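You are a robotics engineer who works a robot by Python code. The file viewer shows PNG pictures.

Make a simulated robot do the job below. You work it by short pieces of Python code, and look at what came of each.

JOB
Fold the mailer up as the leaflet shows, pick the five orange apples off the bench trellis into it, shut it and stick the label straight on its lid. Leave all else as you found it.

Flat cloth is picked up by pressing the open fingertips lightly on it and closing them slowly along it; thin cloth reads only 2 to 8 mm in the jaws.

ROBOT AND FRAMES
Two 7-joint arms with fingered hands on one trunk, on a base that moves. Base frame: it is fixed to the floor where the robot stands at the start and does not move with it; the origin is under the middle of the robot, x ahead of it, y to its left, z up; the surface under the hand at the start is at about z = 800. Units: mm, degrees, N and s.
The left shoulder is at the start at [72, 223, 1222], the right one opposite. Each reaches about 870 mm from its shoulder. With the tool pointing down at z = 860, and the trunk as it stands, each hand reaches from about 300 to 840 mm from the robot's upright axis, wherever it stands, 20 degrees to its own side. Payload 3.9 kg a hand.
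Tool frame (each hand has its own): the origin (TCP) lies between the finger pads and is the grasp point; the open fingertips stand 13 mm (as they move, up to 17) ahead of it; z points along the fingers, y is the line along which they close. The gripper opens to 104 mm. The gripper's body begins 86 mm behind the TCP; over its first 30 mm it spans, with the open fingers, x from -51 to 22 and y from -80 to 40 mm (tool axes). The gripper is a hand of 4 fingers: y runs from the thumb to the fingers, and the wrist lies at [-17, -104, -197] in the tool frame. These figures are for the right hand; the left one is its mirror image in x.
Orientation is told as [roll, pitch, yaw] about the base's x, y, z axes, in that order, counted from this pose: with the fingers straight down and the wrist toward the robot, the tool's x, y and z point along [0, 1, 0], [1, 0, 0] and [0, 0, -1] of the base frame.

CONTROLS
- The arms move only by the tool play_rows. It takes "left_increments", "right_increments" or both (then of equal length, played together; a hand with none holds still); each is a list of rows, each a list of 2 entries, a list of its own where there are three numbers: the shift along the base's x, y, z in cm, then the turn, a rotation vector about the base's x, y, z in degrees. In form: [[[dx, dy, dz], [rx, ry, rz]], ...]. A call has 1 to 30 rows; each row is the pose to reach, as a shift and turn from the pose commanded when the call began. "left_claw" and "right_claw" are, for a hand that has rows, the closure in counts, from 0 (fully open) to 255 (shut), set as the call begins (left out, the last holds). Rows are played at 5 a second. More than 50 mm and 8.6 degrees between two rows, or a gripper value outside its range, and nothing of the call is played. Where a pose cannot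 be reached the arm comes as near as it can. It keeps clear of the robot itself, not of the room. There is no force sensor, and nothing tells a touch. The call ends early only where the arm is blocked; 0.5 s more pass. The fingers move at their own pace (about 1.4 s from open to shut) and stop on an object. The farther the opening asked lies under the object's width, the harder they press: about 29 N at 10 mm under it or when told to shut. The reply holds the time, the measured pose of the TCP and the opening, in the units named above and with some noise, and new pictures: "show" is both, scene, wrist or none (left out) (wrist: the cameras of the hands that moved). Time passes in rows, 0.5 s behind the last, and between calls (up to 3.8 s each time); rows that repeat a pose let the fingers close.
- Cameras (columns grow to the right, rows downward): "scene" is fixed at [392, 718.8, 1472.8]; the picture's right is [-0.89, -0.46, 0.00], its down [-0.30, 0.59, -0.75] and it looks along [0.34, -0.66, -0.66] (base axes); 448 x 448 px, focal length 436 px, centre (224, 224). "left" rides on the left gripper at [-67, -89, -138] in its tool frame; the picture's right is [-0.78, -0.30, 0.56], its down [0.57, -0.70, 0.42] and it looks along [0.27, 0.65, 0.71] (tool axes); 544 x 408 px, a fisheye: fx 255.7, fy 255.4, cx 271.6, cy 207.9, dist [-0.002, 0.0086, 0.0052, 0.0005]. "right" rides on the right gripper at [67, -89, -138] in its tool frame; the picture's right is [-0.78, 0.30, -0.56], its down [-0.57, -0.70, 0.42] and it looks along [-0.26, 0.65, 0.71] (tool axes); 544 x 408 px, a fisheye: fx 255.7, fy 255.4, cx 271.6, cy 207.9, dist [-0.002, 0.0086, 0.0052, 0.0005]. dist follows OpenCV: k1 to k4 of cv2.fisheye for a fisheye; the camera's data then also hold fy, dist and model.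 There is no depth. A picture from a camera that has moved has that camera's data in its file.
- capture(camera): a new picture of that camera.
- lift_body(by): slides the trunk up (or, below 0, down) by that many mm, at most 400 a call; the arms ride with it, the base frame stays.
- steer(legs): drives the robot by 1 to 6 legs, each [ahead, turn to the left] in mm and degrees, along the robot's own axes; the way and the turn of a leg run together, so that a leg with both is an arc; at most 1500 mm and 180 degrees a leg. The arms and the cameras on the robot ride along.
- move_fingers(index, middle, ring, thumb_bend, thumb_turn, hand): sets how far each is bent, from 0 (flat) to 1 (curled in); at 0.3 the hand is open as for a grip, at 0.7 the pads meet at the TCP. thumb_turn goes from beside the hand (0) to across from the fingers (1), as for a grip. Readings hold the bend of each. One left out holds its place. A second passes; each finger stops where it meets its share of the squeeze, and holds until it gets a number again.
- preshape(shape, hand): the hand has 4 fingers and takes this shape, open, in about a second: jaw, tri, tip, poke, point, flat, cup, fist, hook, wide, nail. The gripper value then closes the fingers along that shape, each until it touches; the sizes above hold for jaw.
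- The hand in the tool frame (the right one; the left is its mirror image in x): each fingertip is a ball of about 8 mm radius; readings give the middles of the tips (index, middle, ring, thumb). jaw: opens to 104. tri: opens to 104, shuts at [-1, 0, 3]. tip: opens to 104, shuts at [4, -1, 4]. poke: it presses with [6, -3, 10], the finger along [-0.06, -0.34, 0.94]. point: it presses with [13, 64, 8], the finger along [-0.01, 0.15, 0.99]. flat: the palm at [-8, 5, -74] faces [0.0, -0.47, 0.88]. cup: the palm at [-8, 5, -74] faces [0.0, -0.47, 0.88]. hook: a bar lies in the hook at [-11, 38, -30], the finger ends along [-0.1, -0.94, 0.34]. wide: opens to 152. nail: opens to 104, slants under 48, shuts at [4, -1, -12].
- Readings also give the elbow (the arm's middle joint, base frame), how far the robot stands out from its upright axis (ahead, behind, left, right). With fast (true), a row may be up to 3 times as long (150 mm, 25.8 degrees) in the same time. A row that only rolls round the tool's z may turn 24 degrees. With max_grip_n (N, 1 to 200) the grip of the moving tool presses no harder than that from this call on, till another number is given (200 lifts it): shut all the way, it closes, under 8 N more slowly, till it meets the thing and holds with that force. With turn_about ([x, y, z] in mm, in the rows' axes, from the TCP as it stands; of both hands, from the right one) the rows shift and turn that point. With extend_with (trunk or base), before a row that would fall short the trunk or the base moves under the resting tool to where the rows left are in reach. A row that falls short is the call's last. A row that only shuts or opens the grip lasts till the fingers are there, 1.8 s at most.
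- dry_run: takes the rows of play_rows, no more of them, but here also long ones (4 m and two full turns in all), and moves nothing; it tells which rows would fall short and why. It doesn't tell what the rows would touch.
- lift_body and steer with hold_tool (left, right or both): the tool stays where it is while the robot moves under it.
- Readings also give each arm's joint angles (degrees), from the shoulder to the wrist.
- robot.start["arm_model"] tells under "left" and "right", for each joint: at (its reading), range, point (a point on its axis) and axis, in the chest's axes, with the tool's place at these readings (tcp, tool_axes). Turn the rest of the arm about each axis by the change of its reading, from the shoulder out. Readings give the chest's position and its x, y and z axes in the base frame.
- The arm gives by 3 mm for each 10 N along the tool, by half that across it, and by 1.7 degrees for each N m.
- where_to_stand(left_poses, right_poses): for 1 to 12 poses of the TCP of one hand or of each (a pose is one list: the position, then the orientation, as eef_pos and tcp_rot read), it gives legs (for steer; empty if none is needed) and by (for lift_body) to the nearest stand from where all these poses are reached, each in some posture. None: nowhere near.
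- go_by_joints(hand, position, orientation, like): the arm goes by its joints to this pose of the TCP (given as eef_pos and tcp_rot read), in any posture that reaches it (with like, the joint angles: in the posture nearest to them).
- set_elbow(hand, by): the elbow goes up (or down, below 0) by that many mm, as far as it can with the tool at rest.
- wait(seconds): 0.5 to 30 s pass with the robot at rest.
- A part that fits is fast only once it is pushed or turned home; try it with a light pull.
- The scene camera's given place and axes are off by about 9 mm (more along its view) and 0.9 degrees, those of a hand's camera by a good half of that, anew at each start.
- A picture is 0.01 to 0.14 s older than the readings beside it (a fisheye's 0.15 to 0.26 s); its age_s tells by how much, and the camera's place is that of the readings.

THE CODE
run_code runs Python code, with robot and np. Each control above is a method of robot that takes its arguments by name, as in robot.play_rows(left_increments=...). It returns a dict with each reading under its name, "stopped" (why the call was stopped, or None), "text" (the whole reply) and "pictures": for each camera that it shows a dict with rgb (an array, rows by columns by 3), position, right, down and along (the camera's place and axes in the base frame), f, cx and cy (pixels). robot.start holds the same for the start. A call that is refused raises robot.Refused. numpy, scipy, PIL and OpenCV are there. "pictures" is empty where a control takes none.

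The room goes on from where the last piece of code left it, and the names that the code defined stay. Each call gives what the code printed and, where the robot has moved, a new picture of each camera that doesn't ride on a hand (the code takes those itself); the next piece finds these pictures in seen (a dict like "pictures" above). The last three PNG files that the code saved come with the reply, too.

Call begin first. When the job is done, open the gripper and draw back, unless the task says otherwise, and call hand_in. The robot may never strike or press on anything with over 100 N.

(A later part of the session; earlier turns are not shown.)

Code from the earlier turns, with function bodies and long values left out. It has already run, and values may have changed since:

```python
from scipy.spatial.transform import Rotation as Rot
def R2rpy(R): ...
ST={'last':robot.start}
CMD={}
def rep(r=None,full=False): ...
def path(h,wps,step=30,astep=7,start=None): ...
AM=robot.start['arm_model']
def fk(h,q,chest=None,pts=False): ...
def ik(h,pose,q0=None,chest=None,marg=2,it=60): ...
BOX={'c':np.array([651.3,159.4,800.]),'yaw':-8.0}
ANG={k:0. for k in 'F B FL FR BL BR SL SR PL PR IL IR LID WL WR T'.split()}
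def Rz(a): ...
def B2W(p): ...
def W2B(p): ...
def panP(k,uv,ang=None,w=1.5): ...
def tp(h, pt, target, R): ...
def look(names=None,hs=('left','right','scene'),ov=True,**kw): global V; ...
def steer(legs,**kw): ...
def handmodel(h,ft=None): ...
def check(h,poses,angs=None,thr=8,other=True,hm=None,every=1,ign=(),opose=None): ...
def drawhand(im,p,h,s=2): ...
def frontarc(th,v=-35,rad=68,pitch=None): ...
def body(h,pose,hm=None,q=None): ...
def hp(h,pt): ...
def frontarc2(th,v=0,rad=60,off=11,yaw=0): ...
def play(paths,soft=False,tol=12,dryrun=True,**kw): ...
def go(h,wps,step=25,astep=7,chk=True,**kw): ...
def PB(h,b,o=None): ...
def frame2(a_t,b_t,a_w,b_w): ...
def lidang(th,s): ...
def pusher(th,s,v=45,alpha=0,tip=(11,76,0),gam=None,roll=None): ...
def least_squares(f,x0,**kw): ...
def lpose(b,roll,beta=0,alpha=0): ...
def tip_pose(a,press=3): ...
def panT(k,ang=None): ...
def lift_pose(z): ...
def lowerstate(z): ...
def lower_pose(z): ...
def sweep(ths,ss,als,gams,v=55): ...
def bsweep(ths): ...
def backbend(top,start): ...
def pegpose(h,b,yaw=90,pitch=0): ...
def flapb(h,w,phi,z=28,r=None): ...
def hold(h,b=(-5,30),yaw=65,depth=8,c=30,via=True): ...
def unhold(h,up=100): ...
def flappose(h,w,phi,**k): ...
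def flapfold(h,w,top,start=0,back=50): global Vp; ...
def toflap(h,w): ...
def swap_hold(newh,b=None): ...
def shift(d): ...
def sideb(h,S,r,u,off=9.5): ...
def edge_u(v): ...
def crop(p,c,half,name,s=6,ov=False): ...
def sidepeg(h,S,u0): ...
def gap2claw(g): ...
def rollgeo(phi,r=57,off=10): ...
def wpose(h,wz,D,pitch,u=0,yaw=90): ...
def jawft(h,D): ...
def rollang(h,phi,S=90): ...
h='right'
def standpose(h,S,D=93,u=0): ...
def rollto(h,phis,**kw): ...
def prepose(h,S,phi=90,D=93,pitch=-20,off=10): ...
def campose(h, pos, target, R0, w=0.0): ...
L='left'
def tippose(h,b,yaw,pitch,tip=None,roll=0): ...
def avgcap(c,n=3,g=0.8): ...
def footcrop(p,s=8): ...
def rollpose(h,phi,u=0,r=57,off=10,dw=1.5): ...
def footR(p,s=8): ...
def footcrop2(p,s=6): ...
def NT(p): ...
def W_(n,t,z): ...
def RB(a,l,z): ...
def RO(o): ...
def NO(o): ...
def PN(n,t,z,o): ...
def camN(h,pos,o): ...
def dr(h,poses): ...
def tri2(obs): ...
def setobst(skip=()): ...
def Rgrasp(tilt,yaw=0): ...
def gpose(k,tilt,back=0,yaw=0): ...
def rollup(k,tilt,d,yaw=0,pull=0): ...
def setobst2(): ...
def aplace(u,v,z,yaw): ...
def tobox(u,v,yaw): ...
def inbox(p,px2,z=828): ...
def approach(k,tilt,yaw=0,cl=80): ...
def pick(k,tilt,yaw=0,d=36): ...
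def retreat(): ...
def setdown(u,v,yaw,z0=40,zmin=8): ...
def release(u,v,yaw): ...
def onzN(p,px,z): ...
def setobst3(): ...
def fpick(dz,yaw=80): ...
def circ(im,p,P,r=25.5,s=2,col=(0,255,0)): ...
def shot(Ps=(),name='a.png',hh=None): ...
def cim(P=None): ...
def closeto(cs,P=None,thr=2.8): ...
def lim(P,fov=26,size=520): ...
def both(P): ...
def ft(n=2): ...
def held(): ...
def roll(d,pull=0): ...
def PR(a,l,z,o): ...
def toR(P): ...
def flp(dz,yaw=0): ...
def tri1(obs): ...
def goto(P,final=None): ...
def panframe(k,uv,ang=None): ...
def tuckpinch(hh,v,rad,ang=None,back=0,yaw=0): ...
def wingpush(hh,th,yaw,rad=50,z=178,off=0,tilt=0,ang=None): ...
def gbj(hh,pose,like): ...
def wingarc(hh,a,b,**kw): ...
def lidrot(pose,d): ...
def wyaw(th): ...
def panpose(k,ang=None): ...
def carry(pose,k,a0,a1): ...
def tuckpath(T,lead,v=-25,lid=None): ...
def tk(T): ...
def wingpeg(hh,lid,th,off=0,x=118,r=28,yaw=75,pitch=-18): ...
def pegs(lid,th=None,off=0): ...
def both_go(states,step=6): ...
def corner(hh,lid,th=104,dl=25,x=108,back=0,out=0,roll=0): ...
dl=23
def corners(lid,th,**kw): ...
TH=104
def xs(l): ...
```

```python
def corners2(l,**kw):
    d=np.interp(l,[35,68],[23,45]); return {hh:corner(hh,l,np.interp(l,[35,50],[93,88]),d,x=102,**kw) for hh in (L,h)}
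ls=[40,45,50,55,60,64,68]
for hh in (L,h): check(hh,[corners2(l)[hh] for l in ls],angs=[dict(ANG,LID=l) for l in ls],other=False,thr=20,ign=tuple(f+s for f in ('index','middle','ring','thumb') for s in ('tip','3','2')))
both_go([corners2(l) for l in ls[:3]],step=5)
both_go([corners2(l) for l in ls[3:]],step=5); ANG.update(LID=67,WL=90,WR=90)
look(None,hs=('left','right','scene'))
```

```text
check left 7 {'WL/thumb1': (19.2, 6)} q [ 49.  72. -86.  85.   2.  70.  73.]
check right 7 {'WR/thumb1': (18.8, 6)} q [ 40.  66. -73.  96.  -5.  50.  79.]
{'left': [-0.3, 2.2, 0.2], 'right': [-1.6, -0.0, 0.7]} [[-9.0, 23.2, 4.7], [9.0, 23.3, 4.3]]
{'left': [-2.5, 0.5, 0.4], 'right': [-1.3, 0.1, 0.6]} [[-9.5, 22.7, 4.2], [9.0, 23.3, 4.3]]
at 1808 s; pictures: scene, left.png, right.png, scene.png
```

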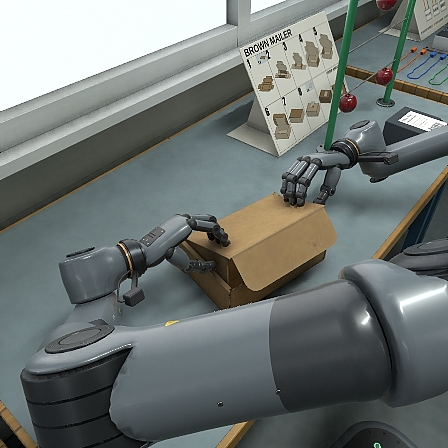

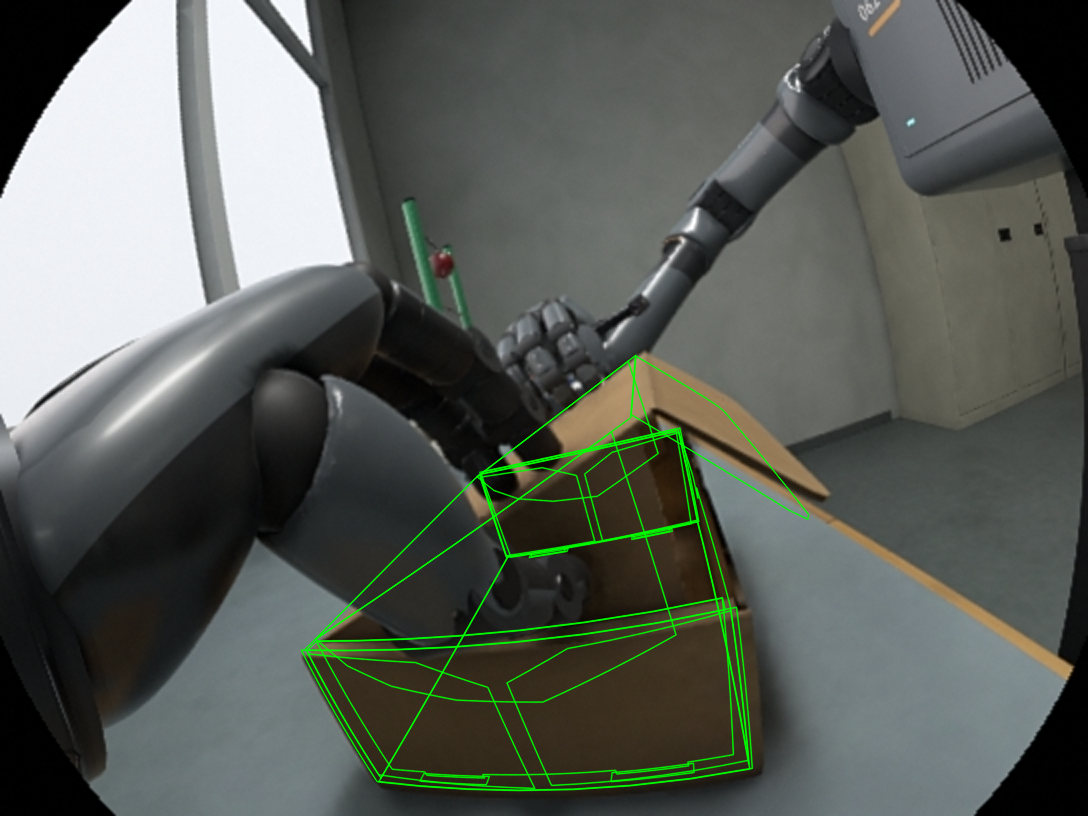

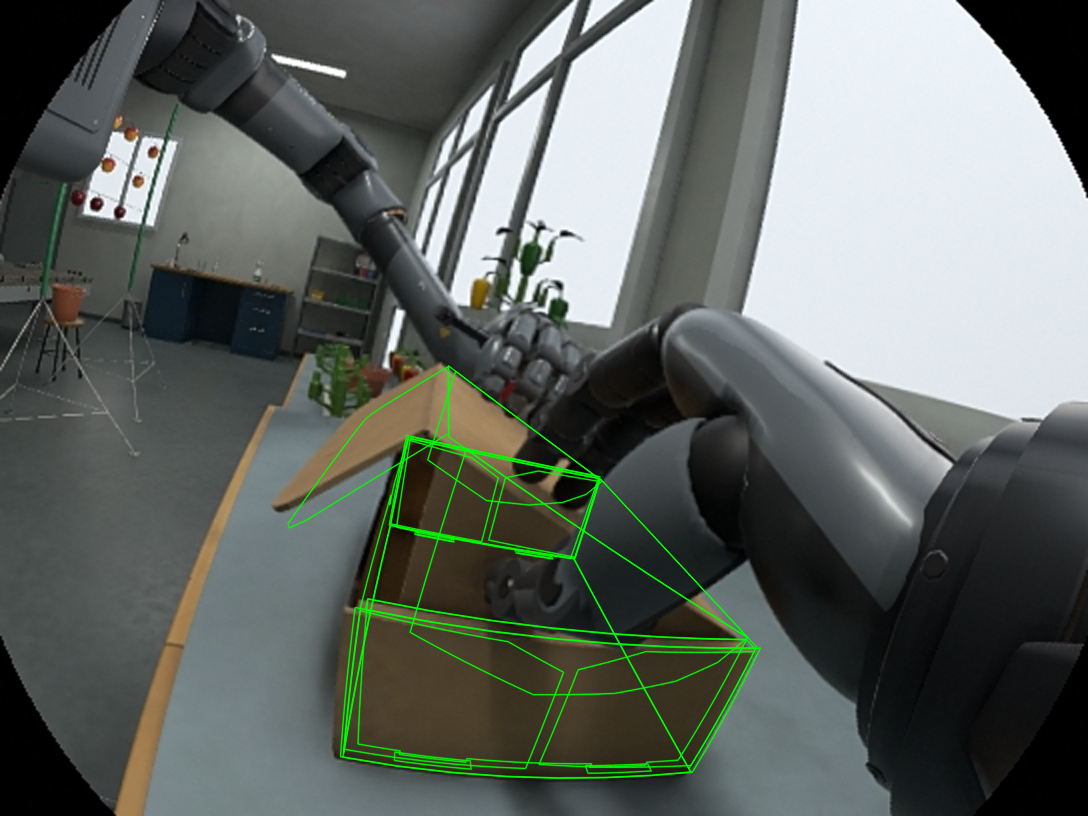

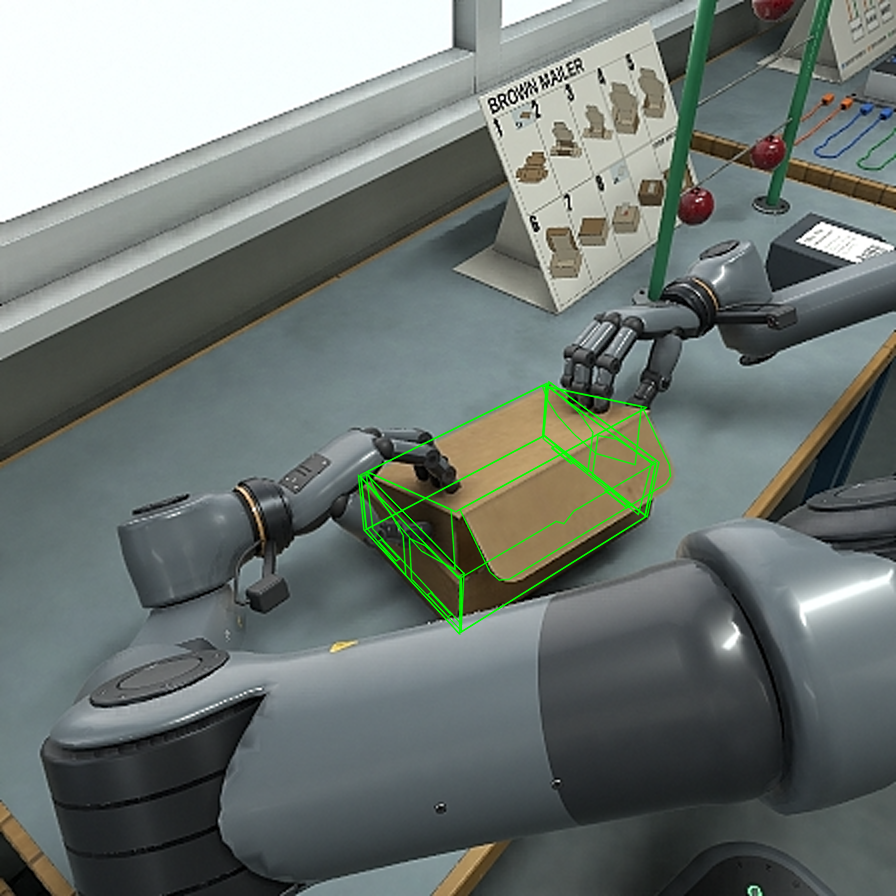

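```python
ANG['T']=62
def corners3(l,**kw): return {hh:corner(hh,l,84,45,x=102,**kw) for hh in (L,h)}
both_go([corners3(l) for l in (62,55,48,42,36,32)],step=6)
both_go([corners3(32,back=15,out=10),corners3(32,back=25,out=90)],step=15); ANG['LID']=42
look(('x','y','yaw','LID','T'),hs=('left','right','scene'),rng=(16,12,8,5,3),keys=['F','B','LID','T','SL','SR']); rep(full=True)
```

```text
{'left': [-0.3, 0.8, -0.2], 'right': [-0.4, 0.8, -1.3]} [[-9.0, 23.5, 2.8], [9.1, 23.1, 3.3]]
{'left': [-0.3, 1.0, 2.1], 'right': [-2.1, -0.3, 0.7]} [[-9.0, 23.5, 2.8], [9.1, 23.1, 3.3]]
fit {'x': 617.9, 'y': 132.9, 'yaw': -26.9, 'LID': 51.8, 'T': 62.4} med res 0.47 {'F': 23, 'B': 46, 'LID': 103, 'T': 77, 'SL': 6, 'SR': 22}
left [748.9 291.8 988.9] [-66.7 -21.5 -76.2] gap 32.6 err [-0.1  0.8  1.9] [ 0.1  0.  -0.1]
   j [60.3, 60.0, -95.4, 48.7, 9.6, 99.0, 113.5] elb [592.0, 546.5, 1136.9] bend [0.59, 0.58, 0.58, 0.57, 1.0] tips [[-9.0, 23.5, 2.8], [11.0, 22.5, 4.2], [30.8, 22.9, -0.1], [-0.5, -24.6, 1.6]]
right [565.6 -70.  987.7] [ 66.6 -21.5  22.7] gap 32.3 err [-1.8  1.   0.7] [-0.1  0.  -0.2]
   j [54.4, 65.5, -83.4, 74.5, 4.6, 74.6, 116.1] elb [210.7, -230.9, 1136.3] bend [0.59, 0.58, 0.58, 0.58, 1.0] tips [[9.1, 23.1, 3.3], [-11.5, 24.2, 3.7], [-32.2, 23.5, 1.5], [0.4, -23.3, 3.0]]
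t 1813.3 base [154.1, 280.9, -24.4] chest [155.6, 283.0, 1189.9] stopped None
at 1813 s; pictures: scene, left.png, right.png, scene.png
```

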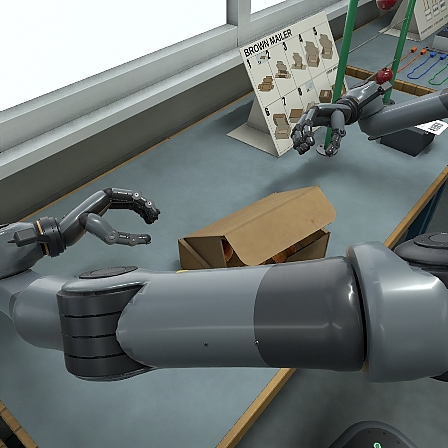

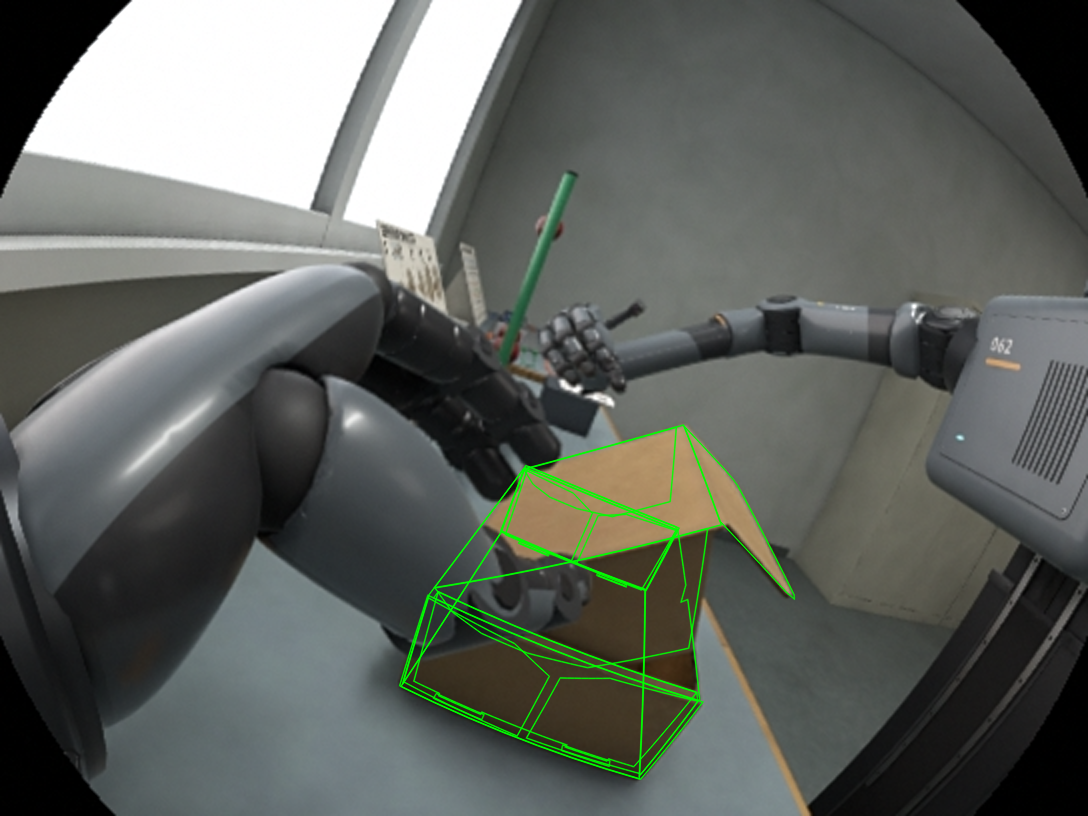

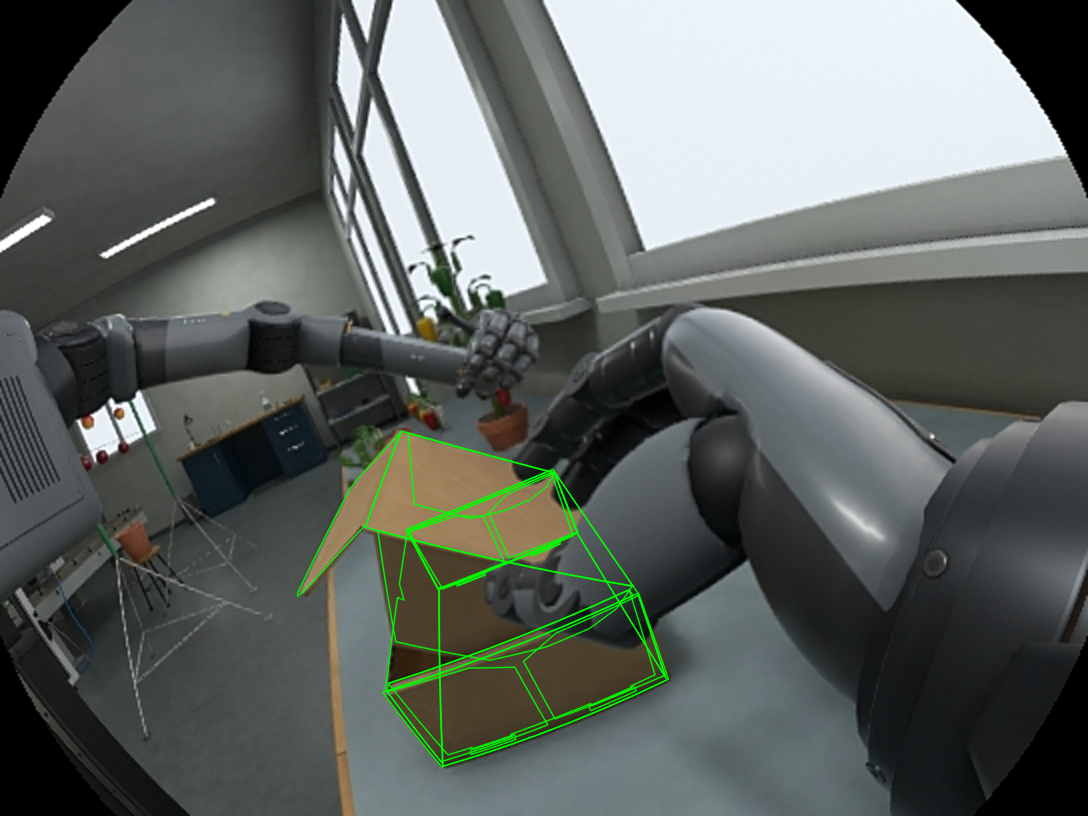

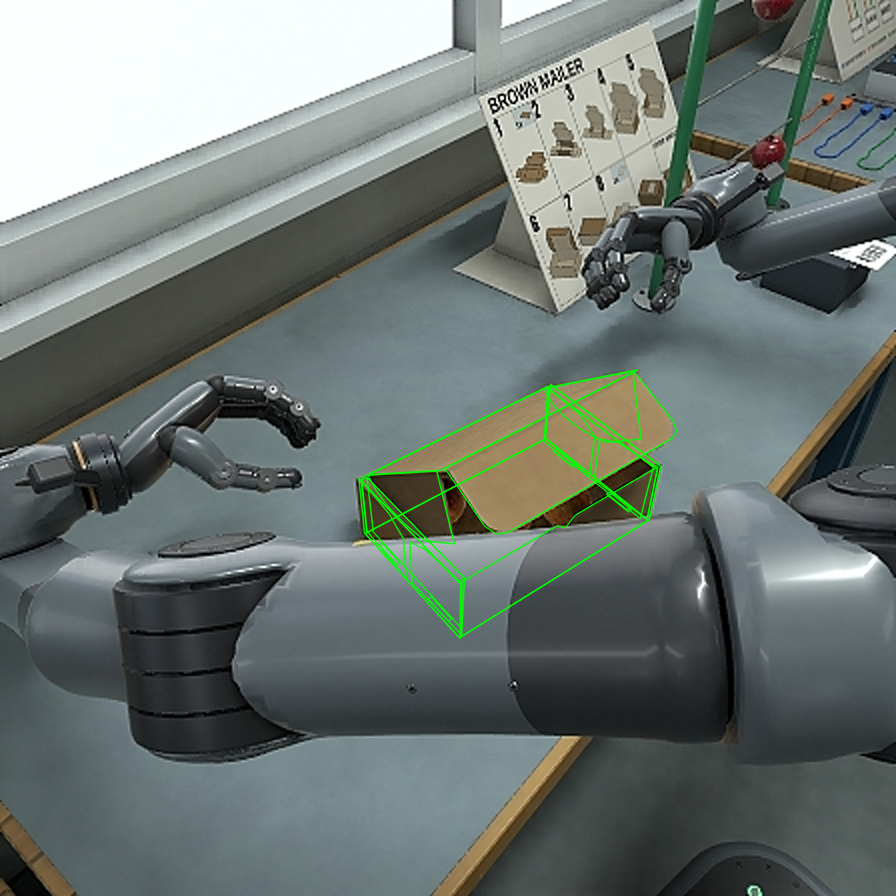

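```python
check(h,[CMD[h]]); W_b,r_b,n_b=body(h,CMD[h],None,ST['last']['right_joint angles']); d=np.linalg.norm(W_b[:,:2]-W_(678,-207,0)[:2],axis=1)-r_b-10; print('post',d.min().round(1),n_b[d.argmin()],np.round(NT(W_b[d.argmin()])))
print(toR(BOX['c']))
```

```text
check right 1 {} q [ 55.  65. -84.  74.   5.  75. 116.]
post 40.1 wrist [ 580. -197. 1010.]
[483.5  56.8 800. ]
at 1813 s; pictures: none, as the robot has not moved
```

```python
steer([[-75,0]])
play({h:[CMD[h]]*5,L:[CMD[L]]*5},left_claw=255,right_claw=105,max_grip_n=30); print(ST['last']['left_fingertips'],ST['last']['right_fingertips'])
FT=np.array(ST['last']['right_fingertips']); THB=FT[3].copy(); FNG=np.array([THB[0],FT[:2,1].mean(),FT[:2,2].mean()]); DD=np.linalg.norm(FNG-THB); print(DD)
def nut(lid,T,b=50,hover=2,v=0,off=0):
    a=dict(ANG,LID=lid,T=T); Pt=panP('T',(318+b,v),a,w=-8-off)[0]
    best=None
    for s in np.arange(0,130,0.25):
        Pf=panP('LID',(318-s,v),a,w=-8-hover-off)[0]
        if np.linalg.norm(Pf-Pt)>=DD: break
    y=(Pf-Pt)/np.linalg.norm(Pf-Pt); x=Rz(BOX['yaw'])@np.array([0,1.,0]); R=np.c_[x,y,np.cross(x,y)]
    d=(FNG-THB)/DD; Rc=Rot.from_rotvec([-np.arctan2(d[2],d[1]),0,0]).as_matrix()
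    return tp(h,THB,Pt,R@Rc)
for l,T in ((52,62),(54,85),(57,105),(63,105),(68,103)):
    g=nut(l,T); a=dict(ANG,LID=l,T=T); print(l,T,np.round(W2B(g[0])),np.round(R2rpy(g[1])),'tip',np.round(W2B(panP('T',(391,0),a)[0]),1),'thumb',np.round(W2B(g[0]+g[1]@THB)))
o=[0,0,-90]
wl=path(L,[PB(L,[100,150,200],[-30,0,-80]),PB(L,[125,0,170],o),PB(L,[120,0,22],o),PB(L,[106,0,22],o)],25,7); print(len(wl),dr(L,wl[:30])); check(L,wl)
g=nut(52,62,off=25)
wr=path(h,[PB(h,[-20,-170,240],[30,0,30]),(g[0]+[0,0,20],g[1]),nut(52,62),nut(57,105),nut(68,103)],30,8); print(len(wr),dr(h,wr[:30])); check(h,wr[:-8],opose=wl[-1])
```

```text
[] None [84.8, 313.9, -24.4]
[[-7.5, 6.0, 3.6], [10.6, 2.9, 3.9], [30.3, 5.2, 1.1], [0.6, -0.7, 1.6]] [[9.2, 37.1, 4.3], [-10.3, 37.5, 4.0], [-32.9, 38.0, 0.2], [-0.6, -38.9, 3.8]]
76.20080380153479
52 62 [-52.   1. 174.] [ -0.  -4. -27.] tip [-108.4   -0.   149.6] thumb [-91.   0. 167.]
54 85 [-49.   1. 157.] [  0. -16. -27.] tip [-93.2   0.  119.6] thumb [-85.  -0. 143.]
57 105 [-40.   1. 141.] [ -0. -21. -27.] tip [-72.9   0.   98.2] thumb [-74.  -0. 123.]
63 105 [-45.   1. 128.] [ -0. -27. -27.] tip [-74.   -0.   81.9] thumb [-78.   0. 106.]
68 103 [-51.   1. 117.] [ -0. -32. -27.] tip [-76.1   0.   68.6] thumb [-82.  -0.  93.]
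21 left hand would fall short: row 4, 5, 6, 7, 8, 9, 10, 11 (row 4: joint 3 at its end (1 is at the shoulder); short by 18.0 mm and 6.0 degrees; another posture of the arm reaches the last pose; with extend_with the robot looks for a
check left 21 {'IK': (-37.9, 6), 'B/index1': (3.5, 20), 'B/index2': (5.1, 20), 'B/index3': (6.8, 20), 'B/indextip': (7.3, 20), 'B/thumb0': (5.1, 20), 'LID/index1': (3.5, 20), 'LID/thumb0': (5.7, 20), 'inbox/index3': (18.2, 20)} q [  81.   23. -127.   32.    2.   59.   76.]
20 right hand would fall short: row 9, 10, 11, 12, 13, 14, 15, 16, 17, 18, 19, 20 (row 9: joint 3, 7 at its end (1 is at the shoulder); short by 16.0 mm and 4.0 degrees; another posture of the arm reaches the last pose; with extend_w
check right 12 {'IK': (-41.9, 9)} q [ 149.   34. -140.  132.   48.  -36.  146.]
at 1819 s; pictures: scene
```

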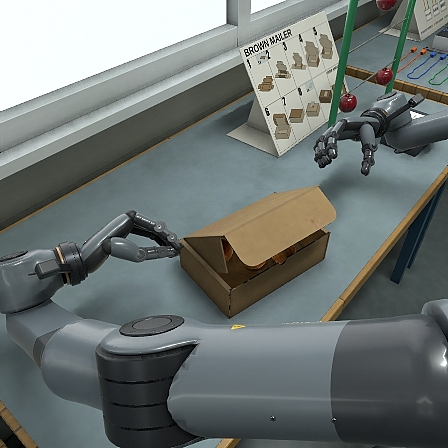

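```python
def chestat(dz):
    return None
rng_=np.random.default_rng(1)
def postures(hh,poses,n=40,chest=None):
    rg=np.array(AM[hh]['range']); out=[]
    for i in range(n):
        q=rg[:,0]+(rg[:,1]-rg[:,0])*rng_.uniform(0.1,0.9,7); qs=[]; ok=True
        for j,ps in enumerate(poses):
            q,e=ik(hh,ps,q,chest,it=80 if j==0 else 40); qs.append(q.copy())
            if e>1: ok=False; break
        if ok:
            Q=np.array(qs); out.append((np.min(np.minimum(Q-rg[:,0],rg[:,1]-Q)),Q[0],Q[-1],fk(hh,Q[-1],chest,True)[2][3]))
    out.sort(key=lambda x:-x[0])
    for m,a,b,e in out[:6]: print(round(m),np.round(a),np.round(b),'elbow',np.round(toR(e)))
    return out
PL=[PB(L,[20,230,220],[0,0,-70]),PB(L,[125,0,170],o),PB(L,[120,0,22],o)]
oL=postures(L,path(L,PL[1:],60,20,start=PL[0]))
PRr=[PB(h,[-60,-200,260],[0,0,10]),nut(52,62),nut(57,105),nut(68,103)]
oR=postures(h,path(h,PRr[1:],60,20,start=PRr[0]))
```

```text
32 [ 51.  63. -33.  91. 104. -79. -44.] [ 67.  17. -48.  34.  95. -72. -76.] elbow [ 366.  223. 1105.]
32 [ 54.  67. -39.  91. 108. -76. -45.] [ 68.  17. -52.  34.  99. -71. -76.] elbow [ 367.  225. 1109.]
30 [ 72.  74. -65.  91. 123. -65. -51.] [ 73.  19. -66.  32. 114. -68. -78.] elbow [ 373.  224. 1125.]
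26 [ 92.  76. -91.  89. 137. -58. -58.] [ 77.  18. -82.  28. 131. -65. -82.] elbow [ 376.  212. 1141.]
20 [  99.   74. -102.   88.  143.  -56.  -62.] [ 79.  17. -87.  25. 137. -65. -84.] elbow [ 377.  203. 1144.]
15 [ 104.   73. -108.   87.  148.  -55.  -65.] [ 80.  16. -91.  23. 141. -66. -85.] elbow [ 377.  198. 1145.]
16 [ 109.   75.  -97.  122. -106.   60. -108.] [ 106.   20. -108.  110. -148.   90.  -49.] elbow [ 374. -180. 1277.]
6 [  42.   50.  -39.  138.   39. -101.   66.] [ 52.  28. -88. 113. -17. -97. 101.] elbow [ 318. -296. 1035.]
6 [ 44.  52. -40. 138.  40. -99.  67.] [ 54.  28. -89. 113. -16. -97. 102.] elbow [ 323. -296. 1042.]
4 [ 53.  63. -49. 140.  47. -91.  75.] [ 62.  30. -95. 115.  -9. -99. 110.] elbow [ 343. -293. 1076.]
3 [  33.   30.  -31.  135.   23. -112.   50.] [ 38.  23. -77. 111. -28. -92.  88.] elbow [ 268. -289.  978.]
3 [  88.   75.  -74.  123. -110.   70. -112.] [  90.   27.  -96.  113. -161.   96.  -64.] elbow [ 383. -237. 1209.]
at 1819 s; pictures: none, as the robot has not moved
```

```python
go(L,[(B2W([-20,240,320]),CMD[L][1])],step=25)
ps=PB(L,[-10,250,310],[0,0,-70]); q,e=ik(L,ps,[50,70,-30,95,100,-80,-40]); print(np.round(q),e); gbj(L,ps,q)
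go(h,[(B2W([-110,-230,300]),CMD[h][1])],step=25)
ps=PB(h,[-70,-200,290],[0,-15,10]); q,e=ik(h,ps,[25,40,-25,135,25,-100,50]); print(np.round(q),e); gbj(h,ps,q)
```

```text
check left 6 {} q [ 70.  68. -93.  49.  11. 105. 126.]
[ 48.  77. -21.  96. 114. -87. -41.] 0.1394889965342628
[] None
left [ 721.7  360.5 1107.9] [ -0.1  -0.1 -96.9] gap 0.1 err [0.  0.  0.1] [-0.  -0.   0.1]
   j [49.4, 79.0, -23.7, 96.3, 116.2, -85.4, -41.1] elb [482.7, 662.4, 1197.9] bend [0.71, 0.71, 0.71, 0.7, 1.0] tips [[-7.3, 5.5, 2.6], [10.2, 4.1, 4.1], [30.8, 3.5, -0.1], [0.6, -0.7, 1.6]]
right [497.9 -39.  987. ] [ 66.6 -21.5  22.8] gap 59.2 err [-0.1  0.   0. ] [ 0.  0. -0.]
   j [54.4, 65.6, -83.4, 74.5, 4.6, 74.6, 116.2] elb [142.1, -199.3, 1137.5] bend [0.47, 0.47, 0.47, 0.48, 0.99] tips [[9.2, 37.1, 4.3], [-10.3, 37.5, 4.0], [-32.9, 38.0, 0.2], [-0.6, -38.9, 3.8]]
t 1825.9 base [84.9, 313.9, -24.4] chest [87.1, 313.9, 1189.5] stopped None
check right 6 {} q [ 54.  91. -77. 104.   7.  70. 122.]
[  22.   -1.  -16.  142.   -8. -112.   10.] 0.2541742637624491
[] None
left [ 722.   360.7 1108.1] [ -0.1  -0.1 -96.9] gap 0.1 err [0. 0. 0.] [ 0. -0.  0.]
   j [49.3, 79.0, -23.8, 96.3, 116.2, -85.4, -41.2] elb [482.9, 662.9, 1201.0] bend [0.71, 0.71, 0.71, 0.7, 1.0] tips [[-7.3, 5.5, 2.6], [10.2, 4.1, 4.1], [30.8, 3.5, -0.1], [0.6, -0.7, 1.6]]
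right [ 465.2  -12.8 1089.5] [ -0.2 -14.9 -16.8] gap 59.3 err [0. 0. 0.] [ 0.  0. -0.]
   j [-9.9, 141.8, 26.0, 129.9, -99.4, 33.4, -104.2] elb [37.6, -93.7, 1418.7] bend [0.47, 0.47, 0.47, 0.48, 0.99] tips [[9.2, 37.1, 4.3], [-10.3, 37.5, 4.0], [-32.9, 38.0, 0.2], [-0.6, -38.9, 3.8]]
t 1833.3 base [84.9, 313.9, -24.4] chest [87.1, 314.2, 1189.4] stopped None
at 1833 s; pictures: scene
```

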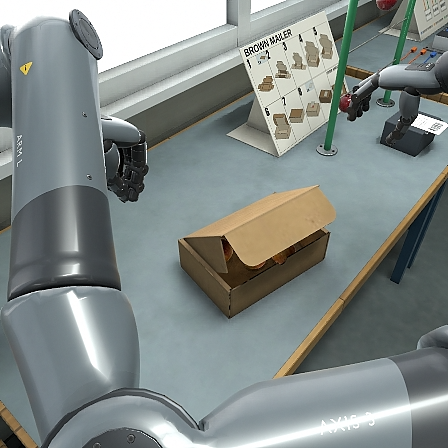

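```python
print(BOX, ANG)
rep(full=True)
```

```text
{'c': array([617.9, 132.9, 800. ]), 'yaw': -26.87589816795668} {'F': 90.5, 'B': 89.32720024413992, 'FL': 89, 'FR': 91, 'BL': 87, 'BR': 92.09133823973343, 'SL': 90, 'SR': 90, 'PL': 90, 'PR': 90, 'IL': 90, 'IR': 90, 'LID': 51.75603366763247, 'WL': 90, 'WR': 90, 'T': 62.37746727517322, 'tilt': 0, 'z': 0, 'roll': 0}
left [ 722.   360.7 1108.1] [ -0.1  -0.1 -96.9] gap 0.1 err [0. 0. 0.] [ 0. -0.  0.]
   j [49.3, 79.0, -23.8, 96.3, 116.2, -85.4, -41.2] elb [482.9, 662.9, 1201.0] bend [0.71, 0.71, 0.71, 0.7, 1.0] tips [[-7.3, 5.5, 2.6], [10.2, 4.1, 4.1], [30.8, 3.5, -0.1], [0.6, -0.7, 1.6]]
right [ 465.2  -12.8 1089.5] [ -0.2 -14.9 -16.8] gap 59.3 err [0. 0. 0.] [ 0.  0. -0.]
   j [-9.9, 141.8, 26.0, 129.9, -99.4, 33.4, -104.2] elb [37.6, -93.7, 1418.7] bend [0.47, 0.47, 0.47, 0.48, 0.99] tips [[9.2, 37.1, 4.3], [-10.3, 37.5, 4.0], [-32.9, 38.0, 0.2], [-0.6, -38.9, 3.8]]
t 1833.3 base [84.9, 313.9, -24.4] chest [87.1, 314.2, 1189.4] stopped None
at 1833 s; pictures: none, as the robot has not moved
```

```python
look()
print(THB,FNG,DD)
```

```text
[ -0.6 -38.9   3.8] [-0.6 37.3  4.2] 76.20080380153479
at 1834 s; pictures: scene, left.png, right.png, scene.png
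```

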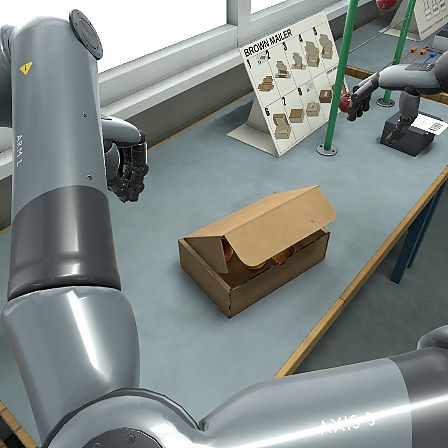

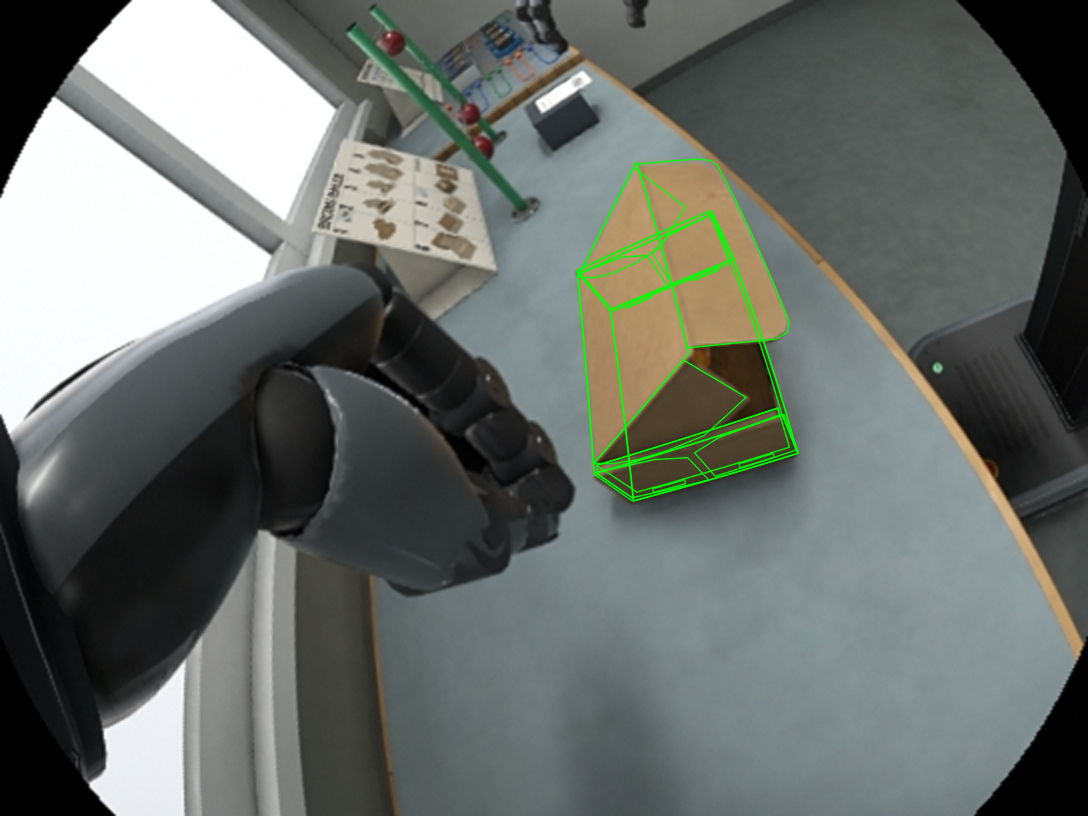

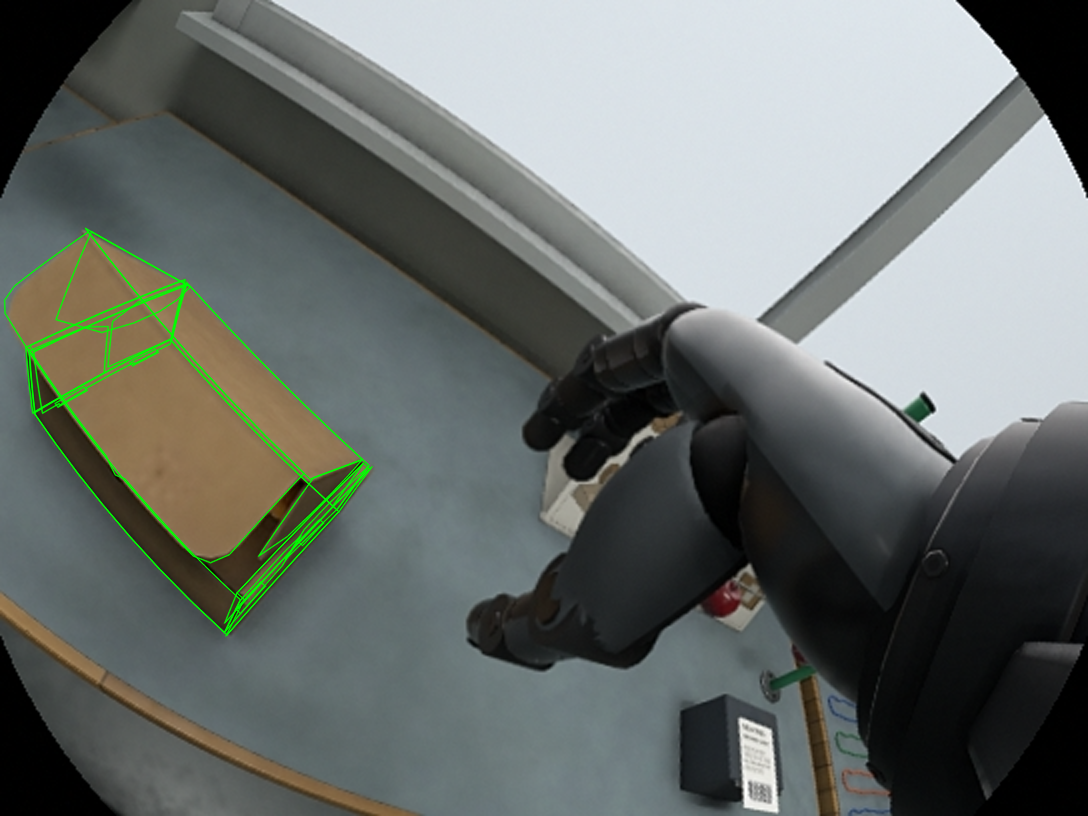

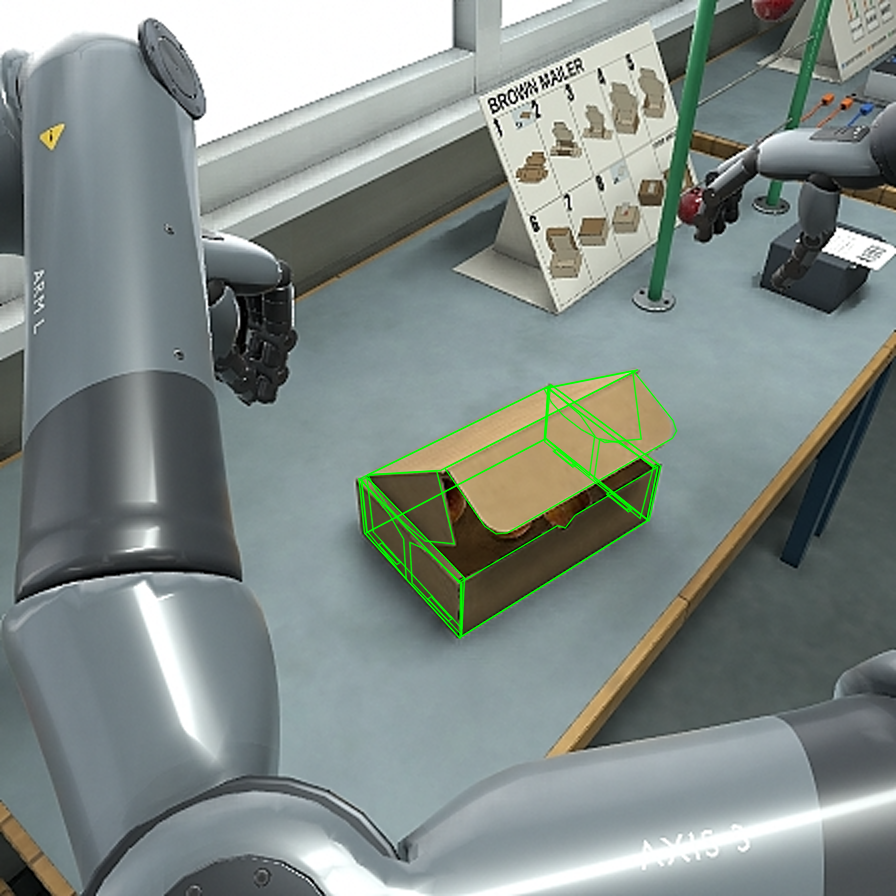

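```python
o=[0,0,-90]
wl=path(L,[PB(L,[125,0,260],o),PB(L,[125,0,170],o),PB(L,[120,0,22],o),PB(L,[106,0,22],o)],25,7)
print(len(wl),dr(L,wl[:30])); check(L,wl)
seq=[(52,62),(54,85),(57,105),(63,105),(68,103)]
for s in seq:
    ps=nut(*s); print(s,np.round(W2B(ps[0]),1),np.round(R2rpy(ps[1]),1),'thumb',np.round(W2B(ps[0]+ps[1]@THB),1),'fing',np.round(W2B(ps[0]+ps[1]@FNG),1),'tip',np.round(W2B(panP('T',(391,0),dict(ANG,LID=s[0],T=s[1]))[0]),1))
a0=nut(52,62,off=25)
wr=path(h,[(a0[0]+np.array([0,0,70]),a0[1]),a0]+[nut(*s) for s in seq],45,8)
print(len(wr),dr(h,wr[:30])); check(h,wr,opose=wl[-1])
```

```text
23 ok
check left 23 {'B/index1': (3.5, 22), 'B/index2': (5.2, 22), 'B/index3': (7.0, 22), 'B/indextip': (7.5, 22), 'B/thumb0': (5.1, 22), 'LID/index1': (3.5, 22), 'LID/thumb0': (5.7, 22), 'inbox/index3': (18.3, 22)} q [ 63.  22. -50.  46.  95. -71. -70.]
(52, 62) [-52.4   0.6 173.8] [ -0.   -3.7 -26.9] thumb [-91.    0.  167.5] fing [-14.9  -0.  172. ] tip [-108.4   -0.   149.6]
(54, 85) [-48.7   0.6 157.5] [  0.  -16.  -26.9] thumb [-85.1  -0.  143.1] fing [-11.7  -0.  163.8] tip [-93.2   0.  119.6]
(57, 105) [-39.7   0.6 140.7] [ -0.  -21.3 -26.9] thumb [-74.5  -0.  123. ] fing [ -3.4  -0.  150.5] tip [-72.9   0.   98.2]
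(63, 105) [-45.4   0.6 127.7] [ -0.  -27.3 -26.9] thumb [-78.2   0.  106.4] fing [-10.3   0.  141.1] tip [-74.   -0.   81.9]
(68, 103) [-50.8   0.6 116.9] [ -0.  -32.4 -26.9] thumb [-81.6  -0.   92.9] fing [-17.1  -0.  133.4] tip [-76.1   0.   68.6]
13 right hand would fall short: row 3, 4, 5, 6, 7, 8, 9, 10, 11, 12, 13 (row 3: joint 1, 2 at its end (1 is at the shoulder); short by 28.0 mm and 1.0 degrees; another posture of the arm reaches the last pose; with extend_with the ro
check right 13 {'IK': (-160.3, 12), 'other:fore/index2': (37.4, 5), 'other:fore/index1': (39.1, 6), 'LID/index3': (-8.9, 11), 'LID/indextip': (-8.4, 10), 'LID/middletip': (-7.9, 10), 'LID/ringtip': (-5.6, 10), 'T/thumb2': (-8.8, 9), 'T/thumbtip': (-6.5, 8), 'other:fore/cam': (30.8, 7), 'LID/middle3': (-8.1, 11), 'T/thumb1': (-12.0, 10), 'LID/ring3': (-7.2, 11), 'LID/index2': (-9.9, 12), 'T/thumb0': (-14.5, 11), 'LID/index1': (-9.2, 12), 'LID/middle2': (-9.7, 12), 'LID/ring1': (-6.9, 12), 'LID/ring2': (-9.6, 12), 'T/index1': (-8.6, 12), 'T/ring1': (-6.9, 12), 'F/thumbtip': (7.5, 12), 'LID/middle1': (-5.2, 12), 'T/index2': (-0.8, 12), 'T/middle1': (-5.2, 12), 'T/middle2': (5.4, 12), 'T/ring2': (-1.7, 12)} q [ -64.  145.   69.  131. -145.   43.  -70.]
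at 1834 s; pictures: scene
```

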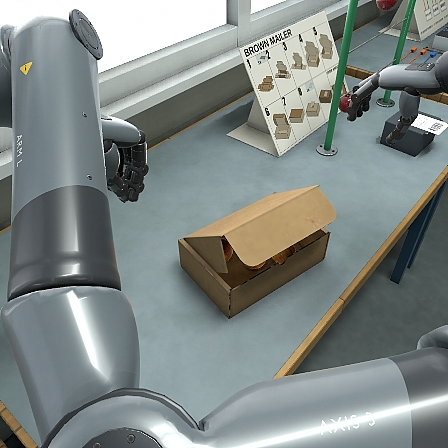

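```python
st=(a0[0]+np.array([0,0,70]),a0[1])
ps=[st,a0]+[nut(*s) for s in seq]+[nut(75,100)]
out=postures(h,ps,n=60)
print(AM[h]['range'])
q,e=ik(h,st,np.array([42,50,-39,138,39,-101,66.]));print(np.round(q),e)
for p_ in ps:
    q,e=ik(h,p_,q);print(np.round(q),round(e,1))
```

```text
14 [ 146.   34. -119.  108.  -93.   53.  -74.] [ 131.   -9. -128.  102. -127.   79.  -20.] elbow [ 287.  -26. 1321.]
12 [  82.   38.  -72.  127.   41. -102.  102.] [  71.   27. -108.  112.   -9. -103.  123.] elbow [ 362. -267. 1110.]
12 [101.  44. -87. 129.  52. -90. 112.] [  86.   23. -119.  114.    5. -103.  138.] elbow [ 381. -228. 1178.]
12 [  84.   39.  -74.  127.   42. -101.  103.] [  73.   26. -109.  112.   -7. -103.  125.] elbow [ 365. -264. 1117.]
12 [ 87.  40. -76. 128.  45. -99. 105.] [  75.   26. -111.  113.   -5. -103.  127.] elbow [ 369. -259. 1128.]
12 [ 97.  44. -84. 129.  50. -92. 110.] [  84.   24. -117.  114.    3. -103.  135.] elbow [ 379. -237. 1165.]
[[-66.0, 170.0], [-23.0, 147.0], [-147.0, 147.0], [2.0, 144.0], [-164.0, 164.0], [-115.0, 115.0], [-172.0, 172.0]]
[  65.   26.  -60.  124.   24. -113.   86.] 0.2166388997499126
[  65.   26.  -60.  124.   24. -113.   86.] 0.2
[  59.   28.  -68.  123.   17. -106.   90.] 0.1
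[  57.   27.  -65.  118.   24. -103.   87.] 0.0
[  57.   29.  -75.  119.    8. -100.   93.] 0.2
[ 56.  30. -80. 116.   1. -97.  96.] 0.0
[ 55.  29. -85. 115.  -8. -97. 100.] 0.0
[ 55.  29. -90. 113. -15. -97. 103.] 0.0
[ 54.  27. -95. 109. -24. -99. 108.] 0.0
at 1834 s; pictures: none, as the robot has not moved
```

```python
tgt=PB(h,[-60,-200,290],[0,-10,10])
q0=np.array(ST['last'][h+'_joint angles'])
for like in ([42,50,-39,138,39,-101,66.],[82,38,-72,127,41,-102,102.]):
    q1,e=ik(h,tgt,np.array(like)); print(np.round(q1),e)
    for s in np.linspace(0,1,7):
        q=q0+(q1-q0)*s; r=fk(h,q,None,True); print(round(s,2),np.round(W2B(r[0])),np.round(r[1][:,2],2),'wrist',np.round(W2B(r[2][5])))
```

```text
[  28.   27.  -18.  142.   20. -111.   37.] 0.06636149570970076
0.0 [ -71. -200.  289.] [ 0.2 -0.1 -1. ] wrist [-217. -243.  452.]
0.17 [ -98. -105.  406.] [ 0.5  0.8 -0.4] wrist [-227. -273.  475.]
0.33 [ -98. -146.  581.] [0.5 0.6 0.6] wrist [-231. -300.  488.]
0.5 [ -65. -299.  642.] [ 0.3 -0.3  0.9] wrist [-227. -320.  489.]
0.67 [ -13. -399.  541.] [ 0.2 -0.9  0.2] wrist [-213. -322.  479.]
0.83 [   5. -345.  384.] [ 0.3 -0.7 -0.6] wrist [-197. -296.  467.]
1.0 [ -60. -200.  290.] [ 0.2 -0.1 -1. ] wrist [-192. -240.  465.]
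[  28.   27.  -18.  142.   20. -111.   37.] 0.05052285386258061
0.0 [ -71. -200.  289.] [ 0.2 -0.1 -1. ] wrist [-217. -243.  452.]
0.17 [ -98. -105.  406.] [ 0.5  0.8 -0.4] wrist [-227. -273.  475.]
0.33 [ -98. -146.  581.] [0.5 0.6 0.6] wrist [-231. -300.  488.]
0.5 [ -65. -299.  642.] [ 0.3 -0.3  0.9] wrist [-227. -320.  489.]
0.67 [ -13. -399.  541.] [ 0.2 -0.9  0.2] wrist [-213. -322.  479.]
0.83 [   5. -345.  384.] [ 0.3 -0.7 -0.6] wrist [-197. -296.  467.]
1.0 [ -60. -200.  290.] [ 0.2 -0.1 -1. ] wrist [-192. -240.  465.]
at 1834 s; pictures: none, as the robot has not moved
```

```python
tgt=PB(h,[-50,-190,280],[0,-10,10])
q1,e=ik(h,tgt,np.array([60,50,-50,138,45,-95,80.])); print(np.round(q1),e)
try:
    gbj(h,tgt,q1)
except robot.Refused as e_:
    print(e_)
```

```text
[  31.   44.  -24.  142.   30. -101.   51.] 0.09889180117531864
[] None
left [ 721.9  360.7 1108.1] [ -0.1  -0.1 -96.9] gap 0.1 err [0. 0. 0.] [ 0. -0.  0.]
   j [48.4, 77.8, -21.9, 96.3, 115.0, -86.5, -40.7] elb [484.0, 661.3, 1190.1] bend [0.71, 0.71, 0.71, 0.7, 1.0] tips [[-7.3, 5.5, 2.6], [10.2, 4.1, 4.1], [30.8, 3.5, -0.1], [0.6, -0.7, 1.6]]
right [ 488.2  -14.3 1080.5] [  0.2 -10.1 -17. ] gap 59.3 err [ 0.1 -0.1 -0. ] [-0.  0. -0.]
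   j [36.0, 60.2, -28.8, 143.9, 39.7, -91.8, 61.5] elb [115.4, -190.6, 1092.6] bend [0.47, 0.47, 0.47, 0.48, 0.99] tips [[9.2, 37.1, 4.3], [-10.3, 37.5, 4.0], [-32.9, 38.0, 0.2], [-0.6, -38.9, 3.8]]
t 1838.9 base [84.9, 313.9, -24.4] chest [86.4, 314.2, 1189.7] stopped None
at 1839 s; pictures: scene
```

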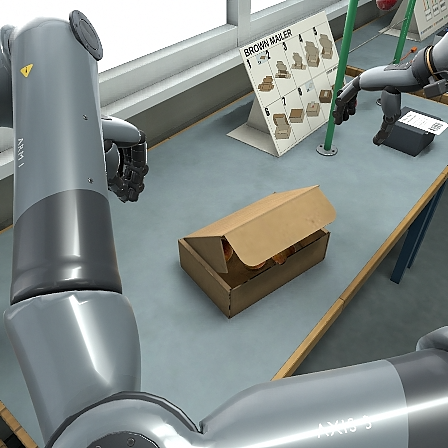

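```python
o=[0,0,-90]
go(L,[PB(L,[125,0,260],o),PB(L,[125,0,170],o),PB(L,[120,0,22],o)],25,7)
rep()
look(['x','y','yaw','LID','T'],rng=(5,3))
```

```text
check left 22 {} q [ 68.  15. -48.  31.  95. -72. -77.]
left [724.5  77.3 823.1] [   0.2    0.3 -116.7] gap 0.1 err [-0.4 -1.3  1.1] [ 0.2 -0.3  0.2]
right [ 488.2  -14.4 1081.1] [  0.2 -10.1 -17. ] gap 59.3 err [ 0.1 -0.2  0.5] [-0.  0. -0.]
t 1843.8 base [84.9, 313.9, -24.4] chest [87.1, 313.7, 1189.7] stopped None
fit {'x': 617.4, 'y': 131.5, 'yaw': -26.8, 'LID': 51.9, 'T': 64.4} med res 0.31 {'B': 63, 'LID': 110, 'WR': 29, 'base': 20, 'T': 27, 'FL': 3, 'SL': 11, 'WL': 23, 'SR': 32, 'PR': 23, 'PL': 1}
at 1844 s; pictures: scene, left.png, right.png, scene.png
```

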